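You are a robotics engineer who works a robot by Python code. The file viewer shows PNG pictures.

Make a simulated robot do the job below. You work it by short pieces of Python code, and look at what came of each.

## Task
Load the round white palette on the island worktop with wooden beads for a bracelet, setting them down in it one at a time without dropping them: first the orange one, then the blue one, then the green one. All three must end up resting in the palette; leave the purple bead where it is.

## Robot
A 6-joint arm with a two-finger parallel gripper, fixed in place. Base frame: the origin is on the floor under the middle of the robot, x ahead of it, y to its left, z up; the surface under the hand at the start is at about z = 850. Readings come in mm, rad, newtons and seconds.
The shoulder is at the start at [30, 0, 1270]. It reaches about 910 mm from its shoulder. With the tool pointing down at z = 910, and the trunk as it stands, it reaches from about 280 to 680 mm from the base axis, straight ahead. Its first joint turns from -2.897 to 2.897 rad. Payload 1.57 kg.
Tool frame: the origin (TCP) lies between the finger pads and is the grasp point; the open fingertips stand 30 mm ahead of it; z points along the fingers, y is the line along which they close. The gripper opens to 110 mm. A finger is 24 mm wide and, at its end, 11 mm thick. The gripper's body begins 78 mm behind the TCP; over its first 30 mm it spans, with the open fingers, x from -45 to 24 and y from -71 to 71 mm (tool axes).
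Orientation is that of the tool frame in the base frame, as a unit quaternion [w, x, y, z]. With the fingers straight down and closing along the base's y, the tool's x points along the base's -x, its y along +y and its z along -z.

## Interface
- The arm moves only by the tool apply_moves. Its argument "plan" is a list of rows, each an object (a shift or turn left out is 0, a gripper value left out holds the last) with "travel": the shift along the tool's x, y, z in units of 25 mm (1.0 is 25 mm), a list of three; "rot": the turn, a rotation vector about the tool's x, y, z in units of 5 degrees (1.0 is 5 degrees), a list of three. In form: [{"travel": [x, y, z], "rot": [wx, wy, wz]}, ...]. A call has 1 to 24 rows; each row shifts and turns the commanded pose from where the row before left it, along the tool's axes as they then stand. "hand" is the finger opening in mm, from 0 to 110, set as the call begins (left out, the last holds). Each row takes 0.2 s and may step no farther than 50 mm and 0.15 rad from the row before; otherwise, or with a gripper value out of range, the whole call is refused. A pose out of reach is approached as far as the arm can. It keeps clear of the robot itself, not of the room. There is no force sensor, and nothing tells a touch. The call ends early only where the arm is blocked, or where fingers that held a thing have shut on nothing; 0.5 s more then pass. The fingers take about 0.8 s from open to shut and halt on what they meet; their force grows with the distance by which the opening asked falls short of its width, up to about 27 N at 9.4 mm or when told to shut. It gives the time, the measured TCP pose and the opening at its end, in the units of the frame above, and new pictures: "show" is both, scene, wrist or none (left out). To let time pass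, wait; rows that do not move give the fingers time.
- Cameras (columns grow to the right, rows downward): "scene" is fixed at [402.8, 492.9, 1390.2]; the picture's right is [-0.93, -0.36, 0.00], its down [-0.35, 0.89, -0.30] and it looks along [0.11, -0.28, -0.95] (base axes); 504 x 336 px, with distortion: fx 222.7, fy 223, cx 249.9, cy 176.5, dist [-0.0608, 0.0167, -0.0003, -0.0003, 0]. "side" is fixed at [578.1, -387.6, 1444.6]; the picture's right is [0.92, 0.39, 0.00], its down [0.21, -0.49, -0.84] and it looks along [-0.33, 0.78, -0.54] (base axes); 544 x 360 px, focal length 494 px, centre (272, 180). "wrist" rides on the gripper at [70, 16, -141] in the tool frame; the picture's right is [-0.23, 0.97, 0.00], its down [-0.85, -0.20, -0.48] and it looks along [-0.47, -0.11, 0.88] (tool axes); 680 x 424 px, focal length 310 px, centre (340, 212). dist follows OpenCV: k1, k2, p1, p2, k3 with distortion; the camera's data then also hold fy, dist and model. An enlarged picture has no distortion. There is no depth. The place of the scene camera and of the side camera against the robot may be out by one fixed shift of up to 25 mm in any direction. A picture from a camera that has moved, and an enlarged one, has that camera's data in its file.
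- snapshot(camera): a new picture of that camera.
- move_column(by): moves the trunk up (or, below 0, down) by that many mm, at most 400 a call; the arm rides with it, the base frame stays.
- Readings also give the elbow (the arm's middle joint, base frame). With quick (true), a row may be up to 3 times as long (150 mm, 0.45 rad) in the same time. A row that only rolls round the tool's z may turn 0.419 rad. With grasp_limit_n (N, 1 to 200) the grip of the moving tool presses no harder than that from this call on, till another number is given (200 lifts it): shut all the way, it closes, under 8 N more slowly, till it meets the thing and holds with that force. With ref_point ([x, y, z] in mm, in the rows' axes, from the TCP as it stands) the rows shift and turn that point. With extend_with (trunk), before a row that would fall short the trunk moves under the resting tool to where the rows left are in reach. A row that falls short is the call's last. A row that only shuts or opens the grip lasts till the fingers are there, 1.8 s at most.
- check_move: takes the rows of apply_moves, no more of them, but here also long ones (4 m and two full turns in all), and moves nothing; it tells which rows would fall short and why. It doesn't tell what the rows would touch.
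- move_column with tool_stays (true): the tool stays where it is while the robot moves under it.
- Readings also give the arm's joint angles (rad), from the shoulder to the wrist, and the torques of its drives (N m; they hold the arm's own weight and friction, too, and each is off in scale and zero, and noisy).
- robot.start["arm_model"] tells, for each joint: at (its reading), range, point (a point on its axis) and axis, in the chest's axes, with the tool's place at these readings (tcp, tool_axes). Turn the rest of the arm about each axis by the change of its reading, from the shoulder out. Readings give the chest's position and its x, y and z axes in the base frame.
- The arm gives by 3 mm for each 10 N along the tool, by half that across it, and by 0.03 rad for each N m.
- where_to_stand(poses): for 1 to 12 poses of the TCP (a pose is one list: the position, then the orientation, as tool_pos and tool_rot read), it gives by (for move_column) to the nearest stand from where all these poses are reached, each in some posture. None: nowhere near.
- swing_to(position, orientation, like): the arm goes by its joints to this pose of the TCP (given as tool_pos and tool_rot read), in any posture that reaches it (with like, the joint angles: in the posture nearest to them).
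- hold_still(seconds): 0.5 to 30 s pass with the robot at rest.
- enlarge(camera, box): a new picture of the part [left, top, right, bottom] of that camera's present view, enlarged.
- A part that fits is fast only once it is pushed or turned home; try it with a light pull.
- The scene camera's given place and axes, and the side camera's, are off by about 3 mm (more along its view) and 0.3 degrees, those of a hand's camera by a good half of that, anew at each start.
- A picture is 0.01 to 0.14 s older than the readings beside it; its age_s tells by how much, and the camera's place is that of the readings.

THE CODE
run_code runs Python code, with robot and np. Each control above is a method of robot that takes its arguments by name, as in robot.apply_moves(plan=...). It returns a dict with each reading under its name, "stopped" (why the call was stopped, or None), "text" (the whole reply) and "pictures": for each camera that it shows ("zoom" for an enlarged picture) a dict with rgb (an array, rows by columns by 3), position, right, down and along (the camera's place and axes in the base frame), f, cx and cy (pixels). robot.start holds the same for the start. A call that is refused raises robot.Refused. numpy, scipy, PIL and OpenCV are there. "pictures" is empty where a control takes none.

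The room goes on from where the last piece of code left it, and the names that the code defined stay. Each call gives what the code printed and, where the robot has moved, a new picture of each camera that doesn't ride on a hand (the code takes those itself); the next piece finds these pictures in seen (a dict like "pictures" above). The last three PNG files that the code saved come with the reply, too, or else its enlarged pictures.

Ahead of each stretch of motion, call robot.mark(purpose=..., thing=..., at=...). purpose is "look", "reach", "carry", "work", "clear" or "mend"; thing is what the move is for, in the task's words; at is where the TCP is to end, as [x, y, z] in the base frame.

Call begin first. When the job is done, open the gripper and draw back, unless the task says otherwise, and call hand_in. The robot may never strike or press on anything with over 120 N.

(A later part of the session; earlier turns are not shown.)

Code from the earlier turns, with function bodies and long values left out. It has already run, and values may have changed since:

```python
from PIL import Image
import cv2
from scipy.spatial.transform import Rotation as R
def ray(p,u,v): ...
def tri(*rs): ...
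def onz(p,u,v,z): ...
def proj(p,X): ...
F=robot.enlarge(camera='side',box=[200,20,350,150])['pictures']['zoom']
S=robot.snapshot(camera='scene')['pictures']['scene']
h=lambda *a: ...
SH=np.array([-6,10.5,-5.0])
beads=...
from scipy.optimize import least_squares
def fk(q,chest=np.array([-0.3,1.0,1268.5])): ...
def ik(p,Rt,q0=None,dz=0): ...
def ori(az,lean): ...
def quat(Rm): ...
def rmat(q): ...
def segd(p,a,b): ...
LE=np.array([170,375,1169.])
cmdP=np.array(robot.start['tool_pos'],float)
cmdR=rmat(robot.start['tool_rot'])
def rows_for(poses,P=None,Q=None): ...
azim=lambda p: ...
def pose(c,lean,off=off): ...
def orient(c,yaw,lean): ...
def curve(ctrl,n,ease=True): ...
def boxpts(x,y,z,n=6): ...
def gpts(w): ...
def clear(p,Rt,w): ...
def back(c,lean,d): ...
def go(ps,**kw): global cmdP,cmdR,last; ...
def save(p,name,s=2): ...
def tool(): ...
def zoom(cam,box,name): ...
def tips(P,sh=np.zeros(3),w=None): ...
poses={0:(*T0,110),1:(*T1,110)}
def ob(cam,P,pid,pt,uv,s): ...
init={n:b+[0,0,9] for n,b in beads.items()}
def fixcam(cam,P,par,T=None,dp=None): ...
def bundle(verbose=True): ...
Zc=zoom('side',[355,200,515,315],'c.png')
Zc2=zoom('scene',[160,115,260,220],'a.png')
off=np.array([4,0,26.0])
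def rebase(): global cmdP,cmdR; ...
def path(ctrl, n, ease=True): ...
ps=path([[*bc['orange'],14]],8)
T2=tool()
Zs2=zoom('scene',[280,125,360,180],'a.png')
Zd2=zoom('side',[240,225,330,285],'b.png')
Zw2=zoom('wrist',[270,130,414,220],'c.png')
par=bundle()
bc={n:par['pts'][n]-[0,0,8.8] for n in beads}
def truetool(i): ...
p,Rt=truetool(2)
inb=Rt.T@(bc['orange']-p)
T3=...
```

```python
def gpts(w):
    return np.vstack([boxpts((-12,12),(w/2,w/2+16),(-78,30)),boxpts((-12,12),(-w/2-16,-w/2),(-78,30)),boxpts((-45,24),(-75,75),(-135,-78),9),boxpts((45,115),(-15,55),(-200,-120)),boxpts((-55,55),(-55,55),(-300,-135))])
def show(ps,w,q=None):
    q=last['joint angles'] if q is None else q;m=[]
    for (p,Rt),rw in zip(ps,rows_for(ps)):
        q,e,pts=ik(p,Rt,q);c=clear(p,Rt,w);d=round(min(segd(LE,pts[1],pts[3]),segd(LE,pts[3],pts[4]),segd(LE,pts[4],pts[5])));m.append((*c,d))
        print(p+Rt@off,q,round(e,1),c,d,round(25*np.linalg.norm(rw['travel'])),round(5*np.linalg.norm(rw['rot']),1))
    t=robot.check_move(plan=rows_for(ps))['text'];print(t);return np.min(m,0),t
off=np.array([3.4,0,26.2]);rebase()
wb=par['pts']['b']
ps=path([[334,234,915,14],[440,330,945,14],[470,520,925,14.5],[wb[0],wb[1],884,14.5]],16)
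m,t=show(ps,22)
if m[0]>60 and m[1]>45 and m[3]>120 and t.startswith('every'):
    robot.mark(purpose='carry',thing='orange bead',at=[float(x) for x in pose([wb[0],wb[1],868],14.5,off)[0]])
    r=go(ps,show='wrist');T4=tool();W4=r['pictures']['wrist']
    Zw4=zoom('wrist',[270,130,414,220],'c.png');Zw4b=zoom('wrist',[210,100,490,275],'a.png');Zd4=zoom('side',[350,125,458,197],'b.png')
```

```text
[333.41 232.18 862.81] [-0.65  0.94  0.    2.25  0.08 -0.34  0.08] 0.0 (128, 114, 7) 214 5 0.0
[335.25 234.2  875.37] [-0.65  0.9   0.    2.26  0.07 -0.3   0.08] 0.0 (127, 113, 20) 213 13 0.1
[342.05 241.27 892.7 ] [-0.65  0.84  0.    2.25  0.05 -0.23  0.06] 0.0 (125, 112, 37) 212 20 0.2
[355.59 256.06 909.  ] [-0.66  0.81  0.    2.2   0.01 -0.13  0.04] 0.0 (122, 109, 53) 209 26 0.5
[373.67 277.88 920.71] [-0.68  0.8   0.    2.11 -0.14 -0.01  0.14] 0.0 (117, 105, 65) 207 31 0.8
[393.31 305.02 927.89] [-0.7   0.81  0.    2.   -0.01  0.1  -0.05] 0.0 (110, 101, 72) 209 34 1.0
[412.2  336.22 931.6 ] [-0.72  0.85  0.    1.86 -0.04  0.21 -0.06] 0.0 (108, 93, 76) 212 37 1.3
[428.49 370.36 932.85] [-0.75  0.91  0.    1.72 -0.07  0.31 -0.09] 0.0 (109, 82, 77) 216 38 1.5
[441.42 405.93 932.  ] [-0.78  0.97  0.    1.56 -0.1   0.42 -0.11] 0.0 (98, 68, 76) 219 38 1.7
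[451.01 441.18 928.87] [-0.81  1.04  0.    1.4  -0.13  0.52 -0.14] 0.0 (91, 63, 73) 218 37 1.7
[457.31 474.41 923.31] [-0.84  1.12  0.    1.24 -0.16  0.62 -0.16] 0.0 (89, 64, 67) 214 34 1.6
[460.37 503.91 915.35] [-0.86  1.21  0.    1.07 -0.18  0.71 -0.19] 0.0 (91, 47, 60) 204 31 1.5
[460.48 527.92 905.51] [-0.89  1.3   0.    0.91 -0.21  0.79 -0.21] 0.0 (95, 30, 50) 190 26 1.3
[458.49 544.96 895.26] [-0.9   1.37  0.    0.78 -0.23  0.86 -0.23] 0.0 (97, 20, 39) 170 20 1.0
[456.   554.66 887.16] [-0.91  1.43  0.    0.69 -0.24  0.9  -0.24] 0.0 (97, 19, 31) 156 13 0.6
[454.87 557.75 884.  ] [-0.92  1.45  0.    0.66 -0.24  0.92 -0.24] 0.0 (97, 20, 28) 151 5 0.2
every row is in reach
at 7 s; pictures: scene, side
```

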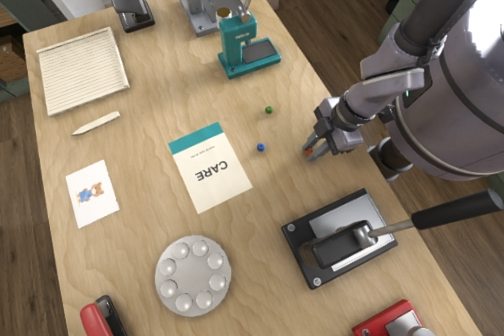

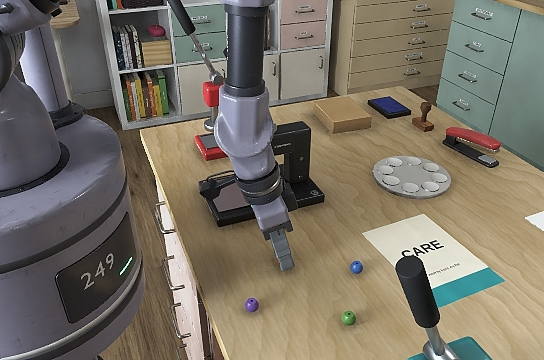

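```python
from PIL import ImageDraw
def drawbox(P,cam,name,boxes,T):
    im=Image.fromarray(P['rgb']);im=im.resize((im.width*2,im.height*2),Image.LANCZOS).point(lambda v:int(255*(v/255)**.65));d=ImageDraw.Draw(im);Pf=fixcam(cam,P,par)
    for b in boxes:
        c=boxpts(*b,n=2)
        for i in range(8):
            for j in range(i):
                if (c[i]!=c[j]).sum()==1: d.line([tuple(2*proj(Pf,T[0]+T[1]@c[i])),tuple(2*proj(Pf,T[0]+T[1]@c[j]))],fill=(0,255,0))
    u=2*proj(Pf,T[0]+T[1]@[70,16,-141]);d.ellipse([*(u-4),*(u+4)],fill=(255,0,0));im.save(name)
Zk1=robot.enlarge(camera='side',box=[175,150,315,243])['pictures']['zoom'];drawbox(Zk1,'side','a.png',[((45,115),(-15,55),(-200,-120))],T3)
Zk2=robot.enlarge(camera='scene',box=[305,75,415,165])['pictures']['zoom'];drawbox(Zk2,'scene','b.png',[((45,115),(-15,55),(-200,-120))],T3)
Zk3=zoom('scene',[275,180,504,300],'c.png')
```

```text
at 7 s; pictures: a.png, b.png, c.png
```

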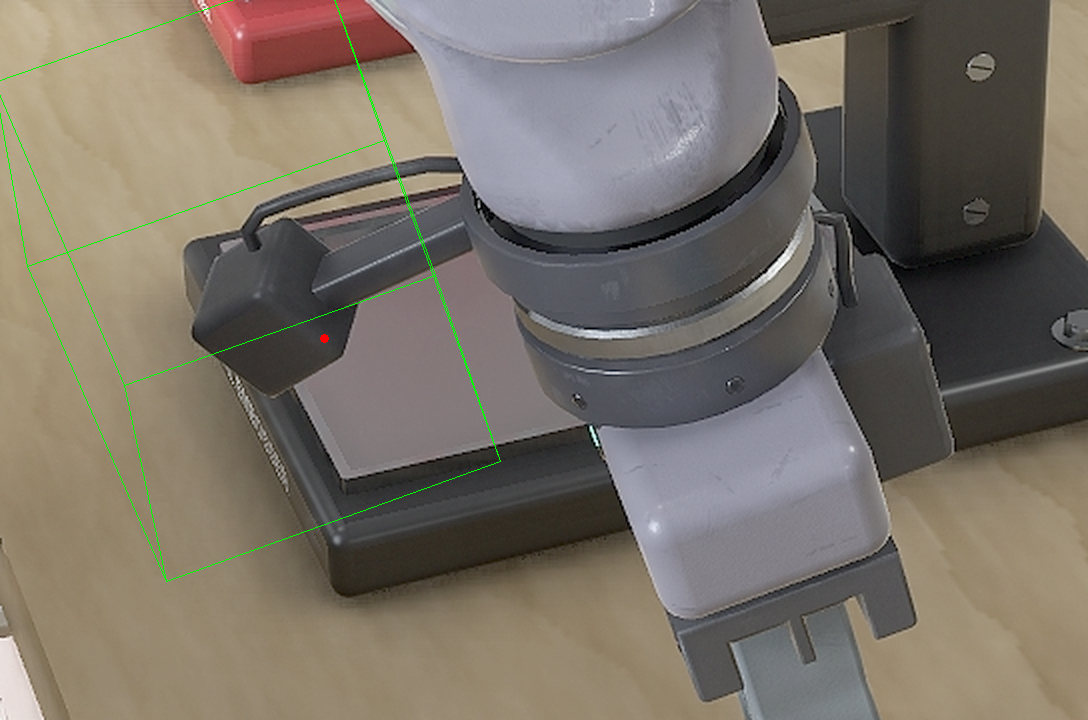

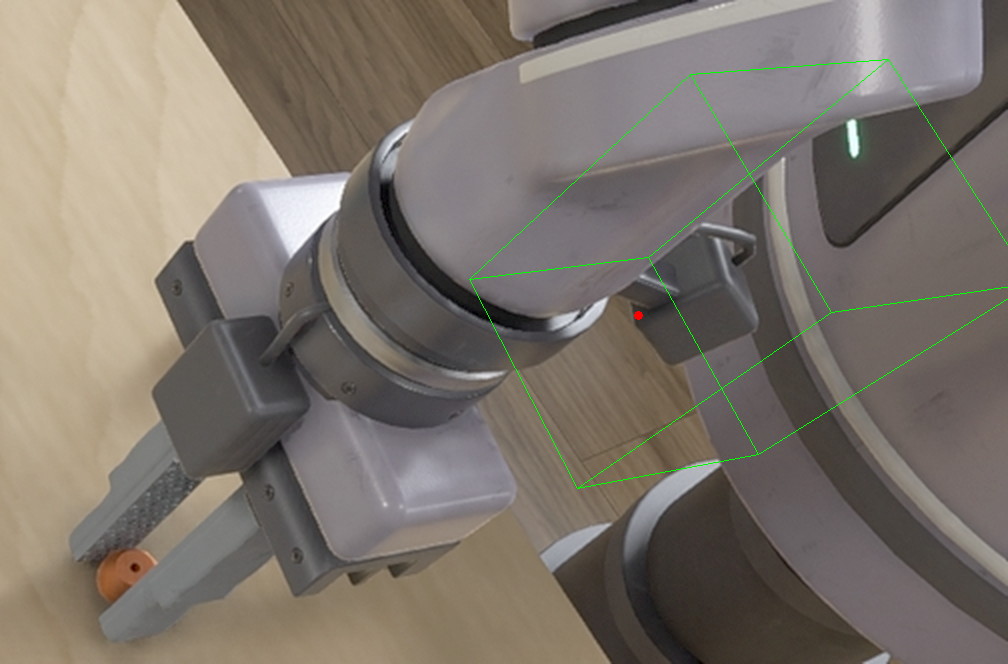

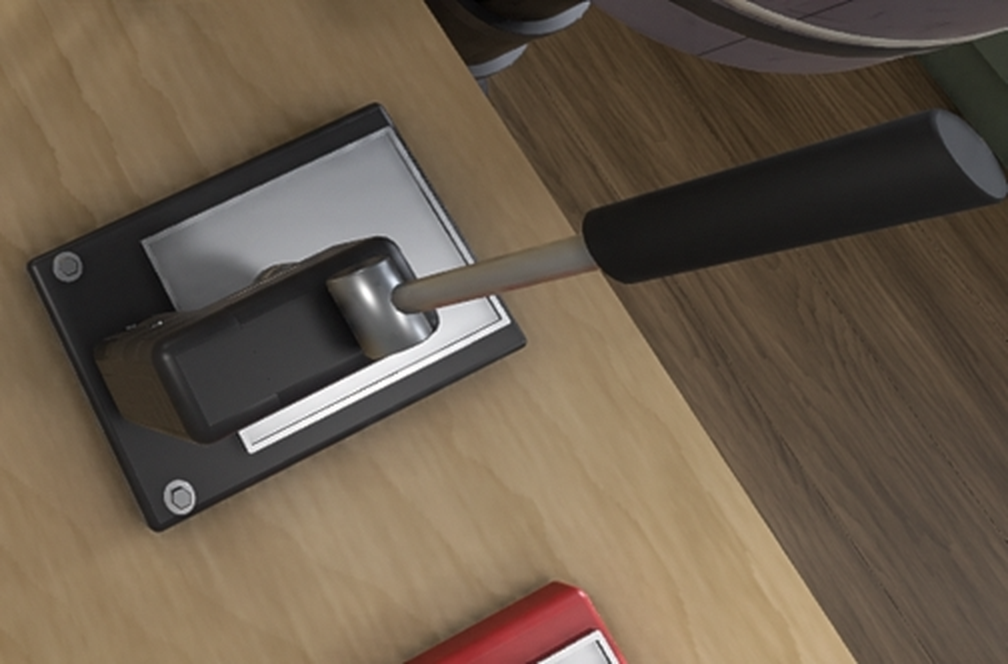

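```python
def gpts(w):
    return np.vstack([boxpts((-12,12),(w/2,w/2+16),(-78,30)),boxpts((-12,12),(-w/2-16,-w/2),(-78,30)),boxpts((-45,24),(-72,72),(-135,-78),9),boxpts((45,98),(0,38),(-178,-132)),boxpts((-50,50),(-50,50),(-300,-135))])
print('lever end',tri(ray(fixcam('scene',Zk3,par),*h(972,155)),ray(fixcam('side',F,par),*h(291,161))))
for k,l in (('a',17),('b',14.5),('c',17)): print(k,clear(*pose([*par['pts'][k][:2],868],l,off),30))
m,t=show(ps,22)
if m[0]>60 and m[1]>35 and m[3]>120 and t.startswith('every'):
    robot.mark(purpose='carry',thing='orange bead',at=[float(x) for x in pose([wb[0],wb[1],868],14.5,off)[0]])
    r=go(ps,show='wrist');T4=tool();W4=r['pictures']['wrist']
    Zw4=zoom('wrist',[270,130,414,220],'c.png');Zw4b=zoom('wrist',[210,100,490,275],'a.png');Zd4=zoom('side',[350,125,458,197],'b.png')
```

```text
lever end (array([ 172.02,  370.92, 1169.7 ]), [np.float64(0.3713998883190858), np.float64(0.37139988831919396)])
a (142, 70, 12)
b (116, 38, 12)
c (111, 36, 12)
[333.41 232.18 862.81] [-0.65  0.94  0.    2.25  0.08 -0.34  0.08] 0.0 (131, 117, 7) 214 5 0.0
[335.25 234.2  875.37] [-0.65  0.9   0.    2.26  0.07 -0.3   0.08] 0.0 (130, 116, 20) 213 13 0.1
[342.05 241.27 892.7 ] [-0.65  0.84  0.    2.25  0.05 -0.23  0.06] 0.0 (128, 115, 37) 212 20 0.2
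[355.59 256.06 909.  ] [-0.66  0.81  0.    2.2   0.01 -0.13  0.04] 0.0 (125, 112, 53) 209 26 0.5
[373.67 277.88 920.71] [-0.68  0.8   0.    2.11 -0.14 -0.01  0.14] 0.0 (120, 108, 65) 207 31 0.8
[393.31 305.02 927.89] [-0.7   0.81  0.    2.   -0.01  0.1  -0.05] 0.0 (113, 104, 72) 209 34 1.0
[412.2  336.22 931.6 ] [-0.72  0.85  0.    1.86 -0.04  0.21 -0.06] 0.0 (111, 96, 76) 212 37 1.3
[428.49 370.36 932.85] [-0.75  0.91  0.    1.72 -0.07  0.31 -0.09] 0.0 (115, 85, 77) 216 38 1.5
[441.42 405.93 932.  ] [-0.78  0.97  0.    1.56 -0.1   0.42 -0.11] 0.0 (119, 71, 76) 219 38 1.7
[451.01 441.18 928.87] [-0.81  1.04  0.    1.4  -0.13  0.52 -0.14] 0.0 (115, 65, 73) 218 37 1.7
[457.31 474.41 923.31] [-0.84  1.12  0.    1.24 -0.16  0.62 -0.16] 0.0 (114, 72, 67) 214 34 1.6
[460.37 503.91 915.35] [-0.86  1.21  0.    1.07 -0.18  0.71 -0.19] 0.0 (116, 69, 60) 204 31 1.5
[460.48 527.92 905.51] [-0.89  1.3   0.    0.91 -0.21  0.79 -0.21] 0.0 (119, 55, 50) 190 26 1.3
[458.49 544.96 895.26] [-0.9   1.37  0.    0.78 -0.23  0.86 -0.23] 0.0 (120, 47, 39) 170 20 1.0
[456.   554.66 887.16] [-0.91  1.43  0.    0.69 -0.24  0.9  -0.24] 0.0 (120, 43, 31) 156 13 0.6
[454.87 557.75 884.  ] [-0.92  1.45  0.    0.66 -0.24  0.92 -0.24] 0.0 (120, 42, 28) 151 5 0.2
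every row is in reach
clock: 10.8
tool_pos: [449.8, 555.0, 910.6]
tool_rot: [0.115, -0.44, 0.889, 0.052]
width: 21.2
joint angles: [-0.925, 1.44, 0.0, 0.674, -0.251, 0.904, -0.222]
joint torques: [0.99, -23.73, -0.02, -6.06, -0.13, -0.19, 0.02]
elbow: [235.6, 276.2, 1276.2]
joints allow a turn about the tool's z of: [3.142, -2.793]
trunk travel left (down, up): [-263.0, 327.0]
chest position: [-1.3, 0.6, 1270.0]
chest axes: [[1.0, 0.0, 0.0], [0.0, 1.0, -0.0001], [0.0, 0.0001, 1.0]]
err [-3.09 -0.15  0.38] [-0.31 -0.39 -0.06]
at 11 s; pictures: scene, side, c.png, a.png, b.png
```

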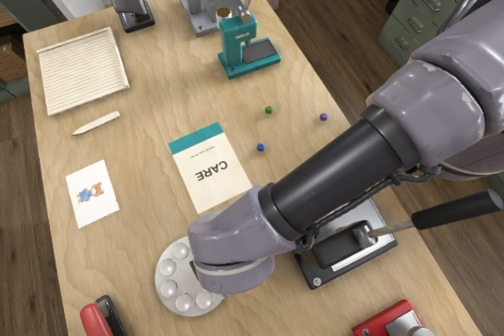

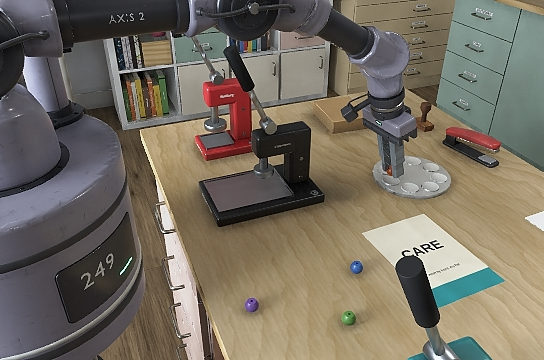

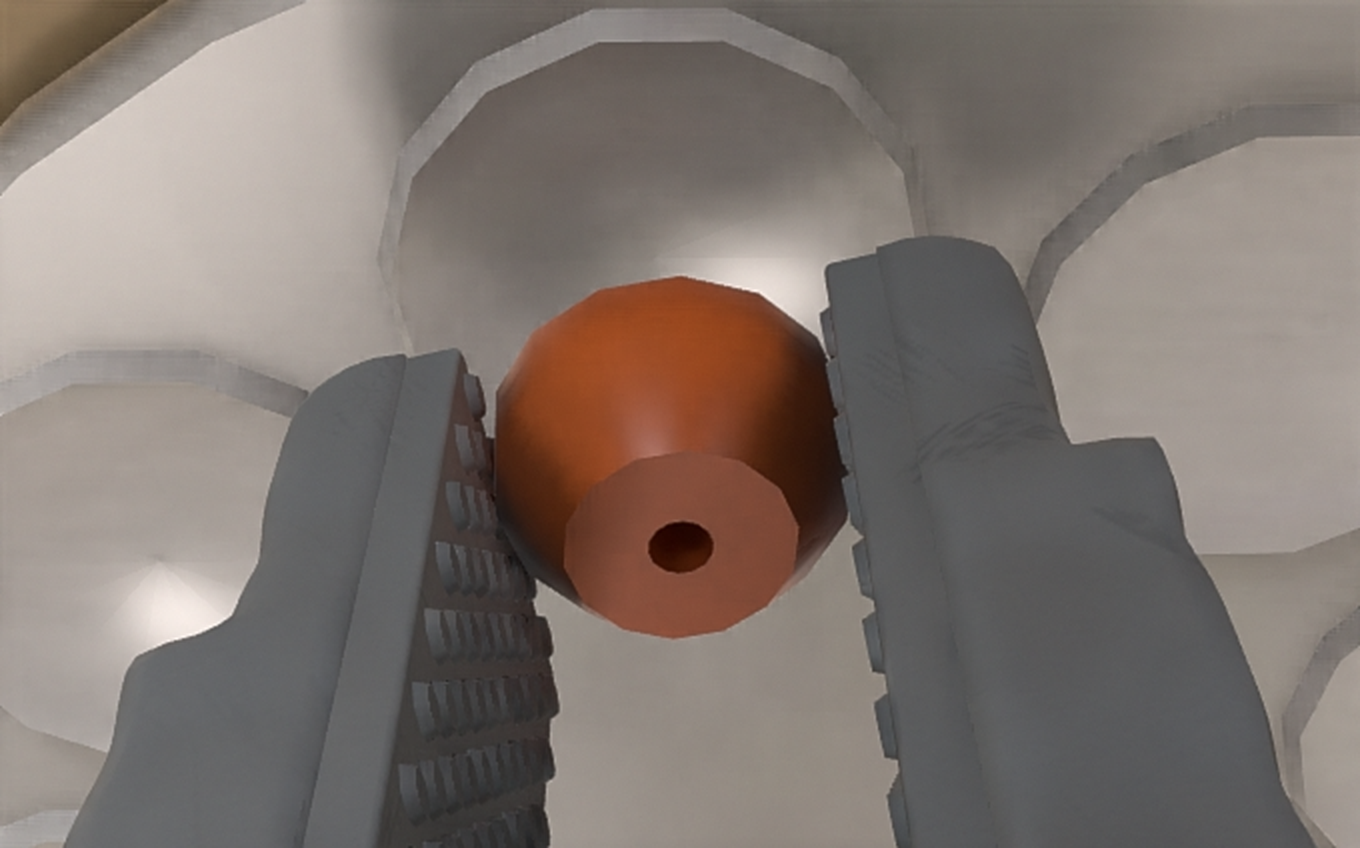

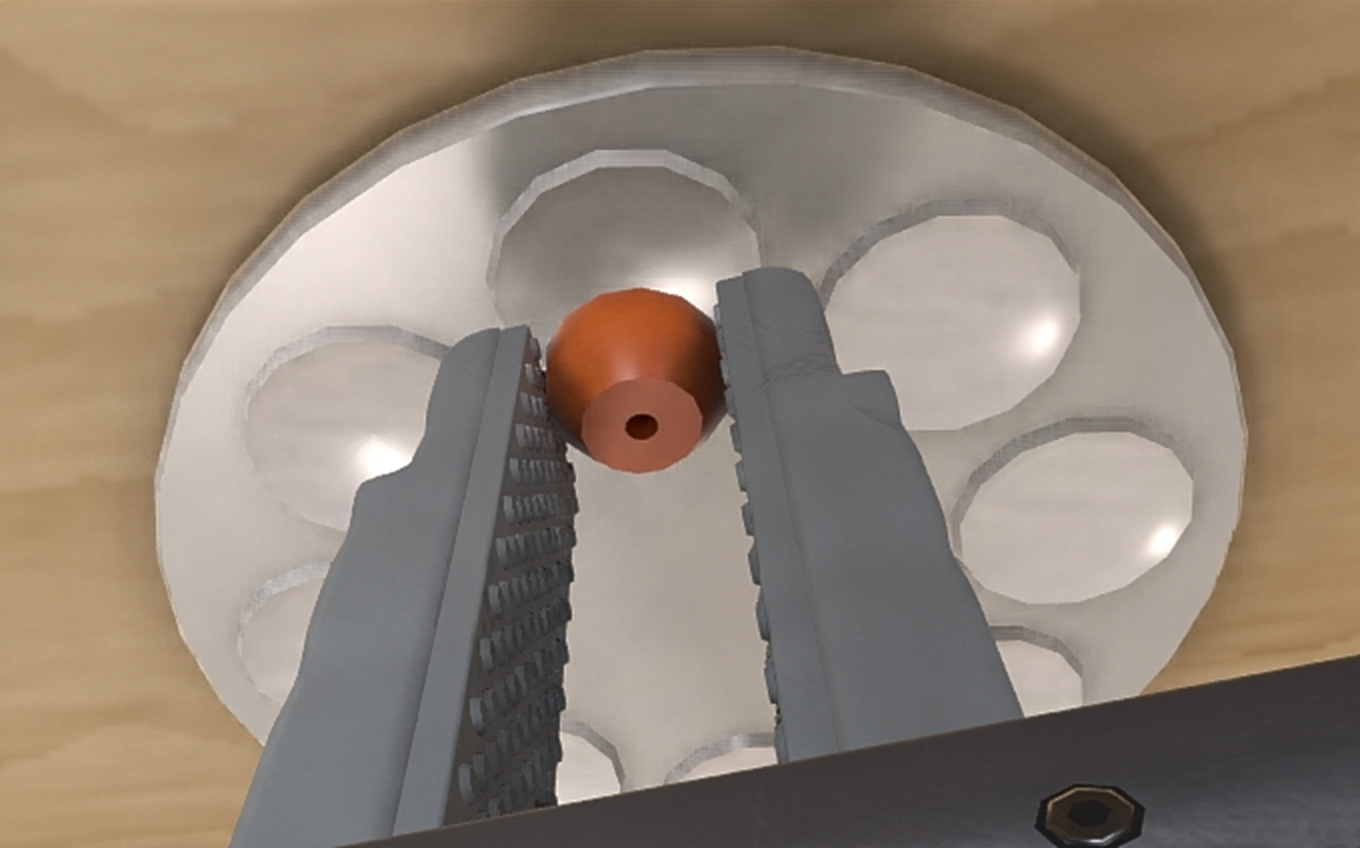

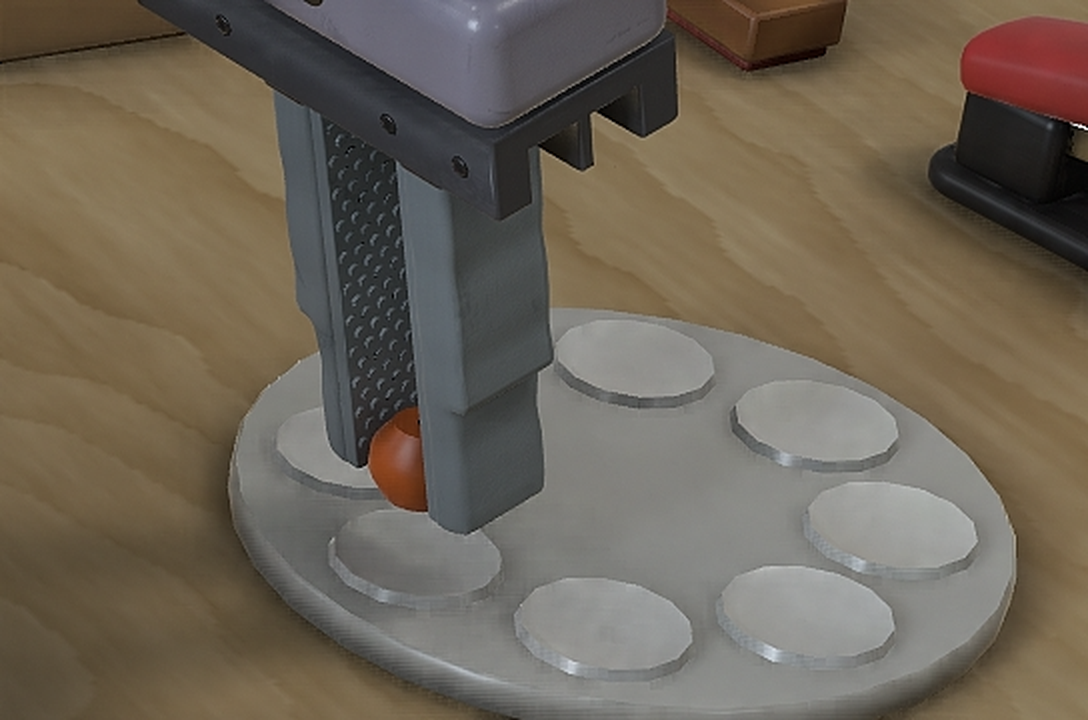

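```python
poses[4]=(*T4,21.2)
Pw=fixcam('wrist',Zw4,par,T4)
def circ(P,uvs,z):
    X=np.array([onz(P,*h(*uv),z)[:2] for uv in uvs]);s=np.linalg.lstsq(np.c_[2*X,np.ones(len(X))],(X**2).sum(1),rcond=None)[0];rr=np.sqrt(s[2]+s[:2]@s[:2])
    return np.r_[s[:2],z],rr,np.linalg.norm(X-s[:2],axis=1)-rr
rimb=[(397,283),(410,180),(484,94),(598,42),(724,42),(835,88),(904,175)]
footb=[(378,260),(398,156),(472,65),(591,10),(725,9),(842,57),(914,146)]
cb=circ(Pw,rimb,861.6);print('rim b',cb,2*proj(Pw,cb[0]),par['pts']['b'])
for z in (858,858.5,859,859.5,860): print(z,'foot',circ(Pw,footb,z)[:2],'apex b',onz(Pw,*h(655,257),z),'apex a',onz(Pw,*h(158,555),z))
Pw2=fixcam('wrist',Zw4b,par,T4)
for k in 'abcd':print(k,2*proj(Pw2,par['pts'][k]),2*proj(Pw,par['pts'][k]))
tips(fixcam('side',Zd4,par));print(2*proj(fixcam('side',Zd4,par),T4[0]+T4[1]@off))
Zw4c=zoom('wrist',[365,130,470,230],'a.png')
im=Zw4['rgb'].astype(float).mean(2);im=cv2.GaussianBlur(im,(0,0),1.5);lap=cv2.Laplacian(im,cv2.CV_64F)
Image.fromarray(np.clip(128+lap*400,0,255).astype('uint8')).resize((1360,848),Image.BICUBIC).save('c.png')
Zd4b=zoom('side',[368,155,422,191],'b.png');tips(fixcam('side',Zd4b,par));print(2*proj(fixcam('side',Zd4b,par),T4[0]+T4[1]@off))
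print(fk(last['joint angles'])[0],T4[0],fk([-0.653, 0.955, 0.0, 2.246, 0.086, -0.354, 0.089])[0],T3[0])
```

```text
rim b (array([454.3 , 558.53, 861.6 ]), np.float64(17.74461905234526), array([-0.15,  0.21,  0.  , -0.03, -0.13,  0.06,  0.03])) [657.75 272.02] [454.87 557.75 861.62]
858 foot (array([455.02, 559.26, 858.  ]), np.float64(19.103626353701205)) apex b [455.18 559.27 858.  ] apex a [497.76 546.74 858.  ]
858.5 foot (array([454.78, 559.04, 858.5 ]), np.float64(19.047893349203324)) apex b [454.94 559.04 858.5 ] apex a [497.41 546.55 858.5 ]
859 foot (array([454.55, 558.81, 859.  ]), np.float64(18.992160344729037)) apex b [454.71 558.82 859.  ] apex a [497.05 546.36 859.  ]
859.5 foot (array([454.32, 558.59, 859.5 ]), np.float64(18.936427340207853)) apex b [454.48 558.59 859.5 ] apex a [496.69 546.17 859.5 ]
860 foot (array([454.08, 558.36, 860.  ]), np.float64(18.88069433572568)) apex b [454.24 558.37 860.  ] apex a [496.33 545.99 860.  ]
a [367.42 442.35] [147.52 577.28]
b [622.43 285.27] [643.37 271.86]
c [944.42 329.28] [1269.46  357.42]
d [1072.3   520.89] [1518.11  730.  ]
  y 10.6 [(12, array([354.58, 471.43])), (-12, array([440.66, 420.38]))]
  y 21.6 [(12, array([321.21, 448.75])), (-12, array([406.85, 398.22]))]
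  y -10.6 [(12, array([420.33, 516.12])), (-12, array([507.28, 464.05]))]
  y -21.6 [(12, array([455.23, 539.84])), (-12, array([542.63, 487.22]))]
[417.07 461.55]
  y 10.6 [(12, array([345.2 , 342.86])), (-12, array([517.36, 240.76]))]
  y 21.6 [(12, array([278.47, 297.5 ])), (-12, array([449.74, 196.44]))]
  y -10.6 [(12, array([476.71, 432.25])), (-12, array([650.62, 328.09]))]
  y -21.6 [(12, array([546.5 , 479.68])), (-12, array([721.32, 374.43]))]
[470.2  323.09]
[450.16 555.1  909.39] [449.8 555.  910.6] [330.05 230.75 882.93] [330.8 230.  884.5]
at 11 s; pictures: a.png, c.png, b.png
```

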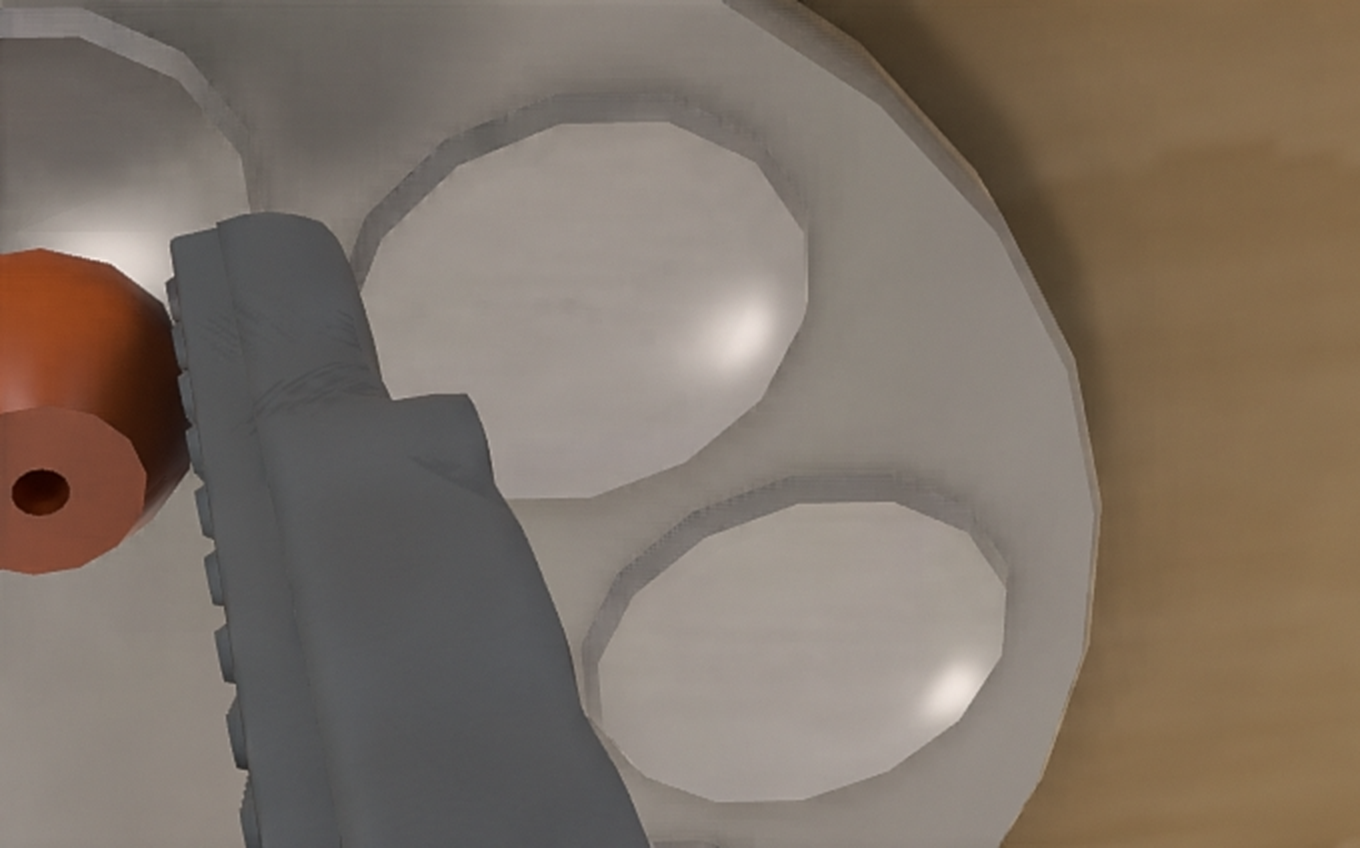

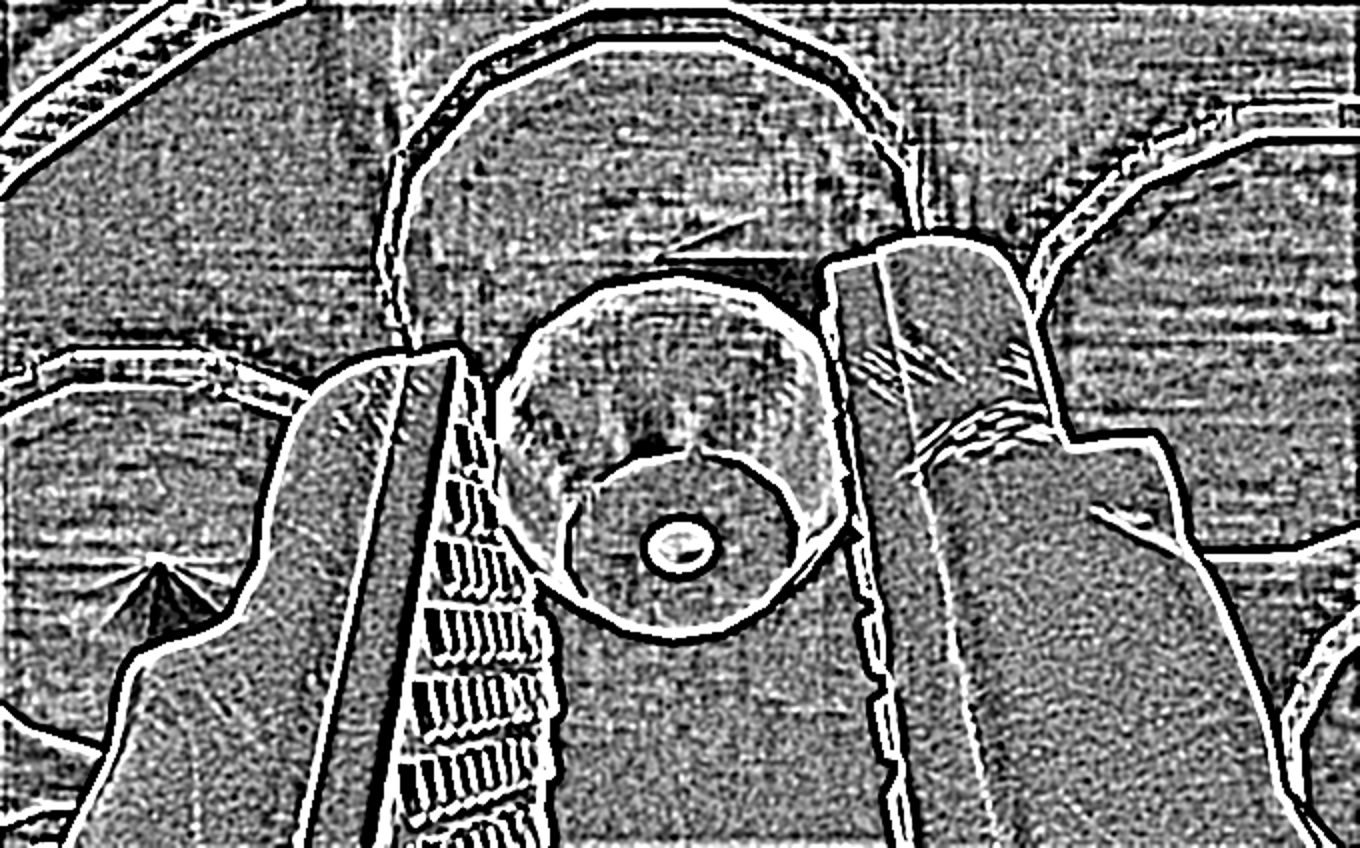

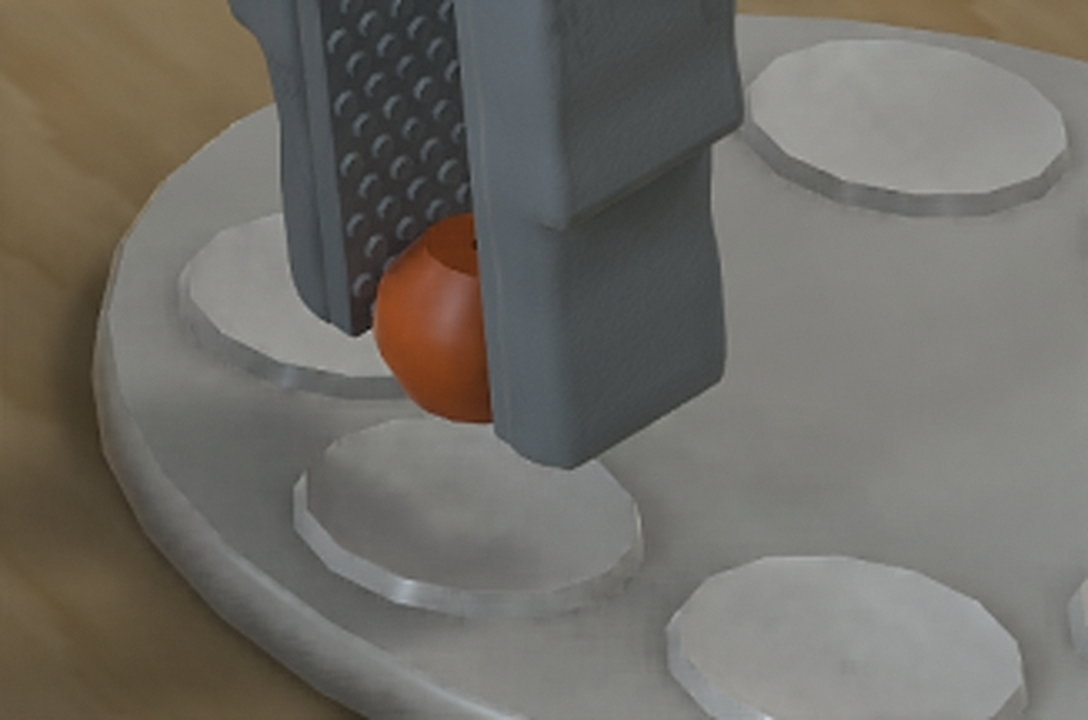

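```python
Pc=fixcam('wrist',Zw4c,par,T4)
cc=circ(Pc,[(381,242),(456,166),(560,124),(668,122),(757,162),(804,230),(807,300),(762,400),(686,463),(590,497)],861.6);print(cc)
cd=circ(Pc,[(599,660),(631,592),(706,536),(802,502),(896,502),(969,530),(1006,584),(1003,653),(961,720),(889,771),(802,799),(717,801),(645,774)],861.6);print(cd)
ob('wrist',Zw4,4,'b',(657.75,272),3);ob('wrist',Zw4c,4,'c',2*proj(Pc,cc[0]),3);ob('wrist',Zw4c,4,'d',2*proj(Pc,cd[0]),3)
ob('side',Zd4b,4,(1,1),(354,337),3);ob('side',Zd4b,4,(1,-1),(495,432),3);ob('side',Zd4b,4,'b',(473,505),3)
par=bundle()
p,Rt=truetool(4);print('dp',par['dp'][4][:3],np.degrees(par['dp'][4][3:]))
top=tri(ray(fixcam('wrist',Zw4,par,T4,par['dp'][4]),*h(681,547)),ray(fixcam('side',Zd4b,par),*h(487,243)));print('top',top,'model',p+Rt@off+[0,0,8.8])
print('to go',par['pts']['b']+[0,0,-1.9+17.6]-top[0])
tq=[robot.snapshot(camera='wrist') for _ in range(2)];print(tq[0].keys())
```

```text
(array([432.91, 597.36, 861.6 ]), np.float64(17.989987012140514), array([-0.07,  0.1 , -0.01, -0.01,  0.02,  0.03, -0.15,  0.05,  0.08,
       -0.05]))
(array([444.9 , 639.91, 861.6 ]), np.float64(18.04935426236905), array([-0.08,  0.33, -0.03, -0.06, -0.15,  0.07, -0.04, -0.04,  0.13,
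        0.09, -0.04, -0.04, -0.14]))
cost 37.72753741579677 97 max 1.6792765690966576 55
sh [-7.85 11.02 -5.84]
fin [0.33 0.08 0.43]
scene [-1.26 -0.65  0.61] [ 0.07 -0.01 -0.1 ]
side [ 1.12  0.84 -0.71] [ 0.04 -0.07 -0.03]
wrist [-0.16 -1.22  1.48] [ 0.01  0.09 -0.  ]
orange [331.93 232.55 866.94] [0.35 0.36 0.42]
blue [456.23 263.74 866.94] [0.45 0.49 0.45]
green [474.7  148.94 866.96] [0.52 0.58 0.45]
purple [327.92 114.98 866.97] [0.45 0.49 0.45]
a [496.87 545.96 861.57] [0.64 0.86 0.58]
b [454.58 558.34 861.56] [0.47 0.52 0.57]
c [433.09 597.13 861.56] [0.49 0.61 0.58]
d [444.94 639.54 861.57] [0.54 0.73 0.58]
e [483.45 661.37 861.56] [0.71 0.95 0.58]
f [525.94 649.17 861.57] [0.73 0.96 0.58]
g [547.65 610.49 861.56] [0.72 0.94 0.58]
h [535.68 567.66 861.57] [0.68 0.9  0.58]
bolt1 [321.64 430.55 872.57] [0.68 0.76 1.2 ]
bolt2 [232.89 519.16 870.4 ] [0.87 0.82 2.71]
c1 [438.44 368.83 849.19] [0.5  0.64 0.73]
c2 [537.43 478.73 849.59] [0.59 0.74 0.82]
c3 [692.85 338.22 850.02] [0.72 0.83 0.87]
dp [ 0.34 -0.06  0.12] [-0.05 -0.    0.04]
top (array([452.23, 556.16, 895.3 ]), [np.float64(0.22083823787009746), np.float64(0.22083823787024687)]) model [452.3  557.37 893.3 ]
to go [  2.35   2.18 -18.04]
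dict_keys(['stopped', 'text', 'taken', 'pictures'])
at 11 s; pictures: none, as the robot has not moved
```

```python
def shift(d,fr):
    return [(cmdP+np.array(d)*f,cmdR) for f in fr]
rebase()
r=go(shift([2.2,1.1,-16.3],[.3,.6,.82,.94,1]),show='wrist');T5=tool()
Zw5=zoom('wrist',[270,130,414,220],'c.png');Zd5=zoom('side',[368,155,422,191],'b.png')
print(T5[0]+T5[1]@off)
```

```text
clock: 12.1
tool_pos: [452.7, 557.4, 894.7]
tool_rot: [0.116, -0.44, 0.889, 0.053]
width: 21.2
joint angles: [-0.923, 1.511, 0.0, 0.572, -0.258, 0.935, -0.236]
joint torques: [0.91, -23.55, -0.24, -6.2, -0.01, -0.22, 0.05]
elbow: [240.3, 276.4, 1254.8]
joints allow a turn about the tool's z of: [3.142, -2.793]
trunk travel left (down, up): [-263.0, 327.0]
chest position: [-1.3, 0.4, 1270.0]
chest axes: [[1.0, 0.0, 0.0], [0.0, 1.0, 0.0], [0.0, 0.0, 1.0]]
err [0.7 1.3 0.4] [ 0.15 -0.05  0.01]
[454.89 559.92 868.49]
at 12 s; pictures: scene, side, c.png, b.png
```

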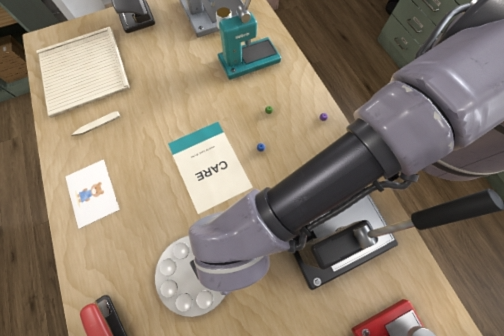

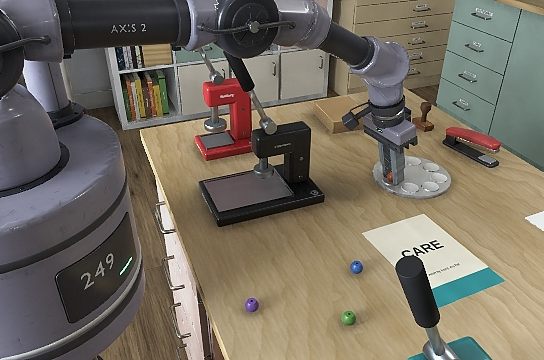

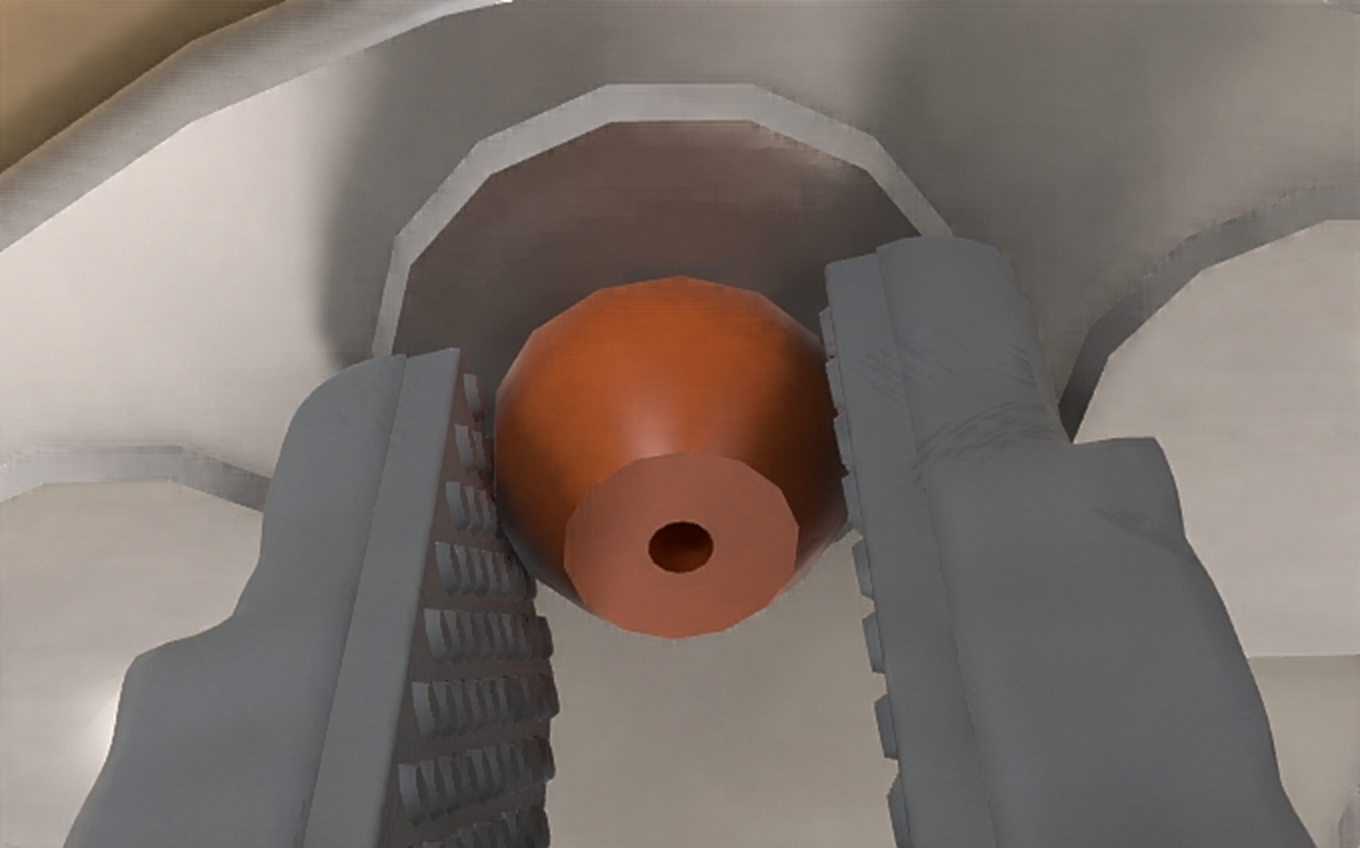

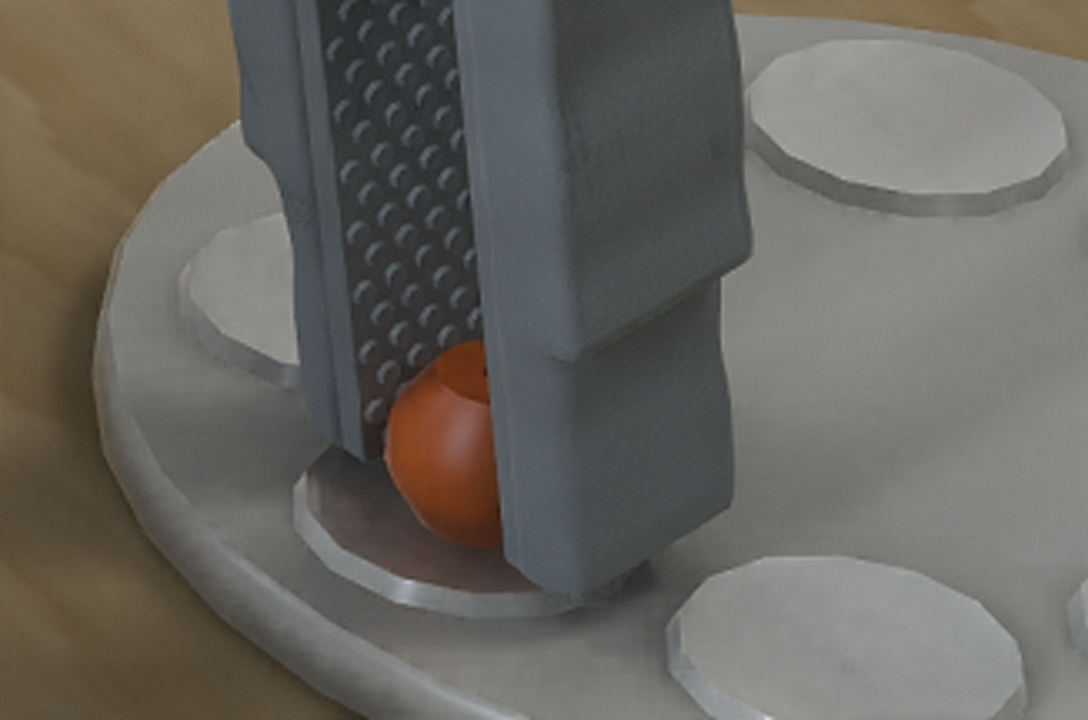

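```python
print(circ(fixcam('wrist',Zw5,par,T5),[(411,266),(493,175),(615,122),(750,121),(868,171)],861.56))
rebase()
r=go(shift([-0.3,-0.4,-1.2],[1]),show='wrist');T6=tool()
Zw6=zoom('wrist',[270,130,414,220],'c.png');Zd6=zoom('side',[368,155,422,191],'b.png')
print(T6[0]+T6[1]@off)
```

```text
(array([454.55, 559.92, 861.56]), np.float64(18.04047391231499), array([ 0.01, -0.03,  0.02,  0.01, -0.01]))
clock: 12.8
tool_pos: [453.8, 555.9, 893.6]
tool_rot: [0.116, -0.44, 0.889, 0.053]
width: 21.2
joint angles: [-0.923, 1.511, 0.0, 0.579, -0.257, 0.93, -0.234]
joint torques: [0.39, -23.68, -0.18, -6.78, -0.13, -0.13, 0.06]
elbow: [240.3, 276.4, 1254.8]
joints allow a turn about the tool's z of: [3.142, -2.793]
trunk travel left (down, up): [-263.0, 327.0]
chest position: [-1.3, 0.5, 1270.0]
chest axes: [[1.0, 0.0, 0.0], [0.0, 1.0, 0.0], [0.0, 0.0, 1.0]]
err [ 1.4 -1.1  0.1] [0. 0. 0.]
[455.99 558.42 867.39]
at 13 s; pictures: scene, side, c.png, b.png
```

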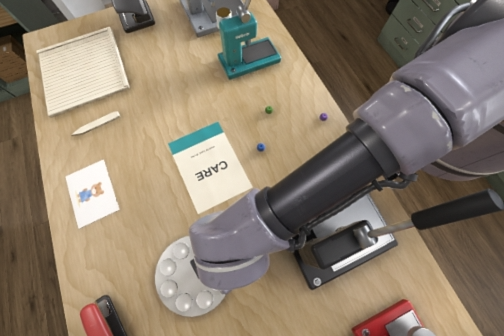

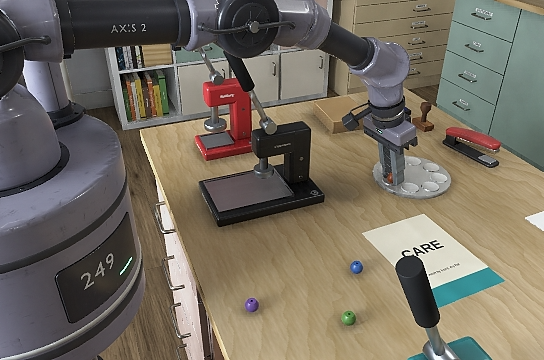

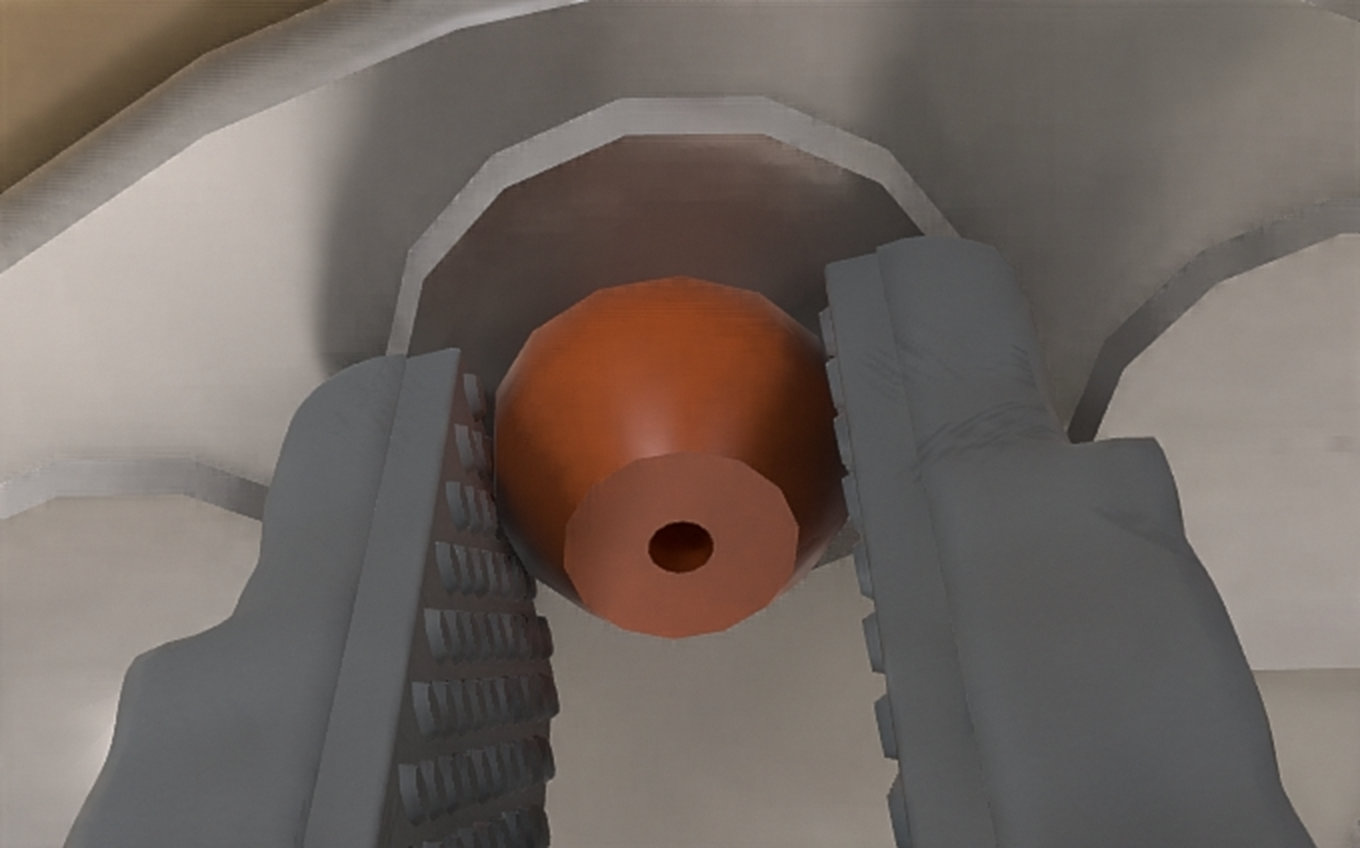

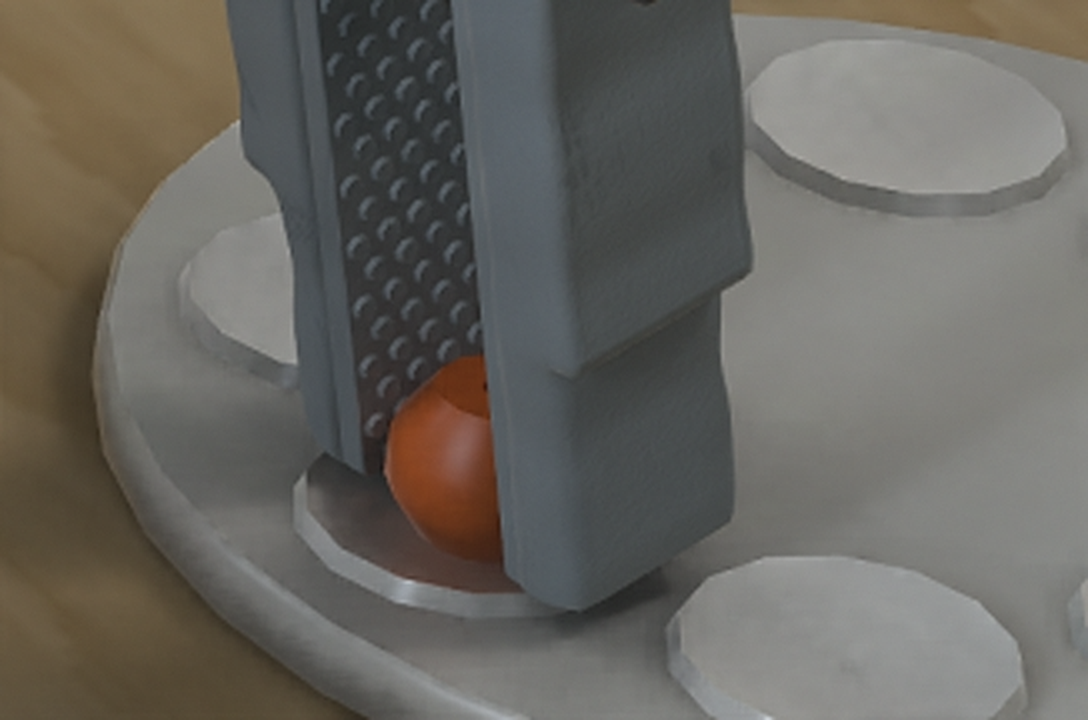

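```python
Ps=fixcam('side',Zd4b,par)
cs=circ(Ps,[(306,480),(332,446),(380,423),(308,520),(341,557),(397,582),(465,592),(535,590),(596,571),(632,541),(637,503),(606,468)],861.56);print(cs,2*proj(Ps,cs[0]))
for nm,Zw,Tt,rim,su in (('4',Zw4,T4,rimb,(491,243.5)),('5',Zw5,T5,[(411,266),(493,175),(615,122),(750,121),(868,171)],(501,370.5)),('6',Zw6,T6,[(423,280),(504,188),(626,135),(765,135),(882,184)],(501,385.5))):
    P=fixcam('wrist',Zw,par,Tt);X=np.array([onz(P,*h(*uv),861.56)[:2] for uv in rim])
    c=least_squares(lambda c:np.linalg.norm(X-c,axis=1)-17.95,[454,558]).x
    w_,e1=tri(ray(P,*proj(P,[*c,861.56])),ray(Ps,*proj(Ps,cs[0])));t_,e2=tri(ray(P,*h(681,547)),ray(Ps,*h(*su)))
    print(nm,w_,round(e1[0],2),t_,round(e2[0],2),'bead underside - rim',t_-w_-[0,0,17.6])
def ext(Z):
    a=Z['rgb'].astype(int);m=(a[...,0]>a[...,2]*2.2)&(a[...,0]>a[...,1]*1.7)&(a[...,0]>40);n,l,s,_=cv2.connectedComponentsWithStats(m.astype('uint8'));return s[1+s[1:,4].argmax()]
print(ext(Zd4b),ext(Zd5),ext(Zd6))
ims=[Image.fromarray(Z['rgb'][y:y+150,140:340]).resize((600,450),Image.LANCZOS).point(lambda v:min(255,int(255*(v/170)**.8))) for Z,y in ((Zd4b,95),(Zd5,158),(Zd6,165))]
o_=Image.new('RGB',(1800,450));[o_.paste(im,(600*i,0)) for i,im in enumerate(ims)];o_.save('a.png')
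```

```text
(array([454.06, 557.63, 861.56]), np.float64(17.897705184995285), array([-0.59, -0.61,  0.05,  0.18,  0.88,  0.7 , -0.29, -0.67, -0.74,
       -0.11,  0.63,  0.46])) [467.11 505.99]
4 [454.22 558.66 861.18] 0.39 [452.39 556.66 894.8 ] 0.06 bead underside - rim [-1.83 -2.   16.03]
5 [454.27 559.77 860.73] 0.66 [455.35 559.86 878.07] 0.34 bead underside - rim [ 1.07  0.09 -0.25]
6 [454.34 557.9  861.7 ] 0.44 [455.79 557.42 877.57] 0.2 bead underside - rim [ 1.45 -0.48 -1.74]
[ 187  108   58  103 3651] [ 195  171   55  102 3439] [ 195  177   55  103 3458]
at 13 s; pictures: a.png
```

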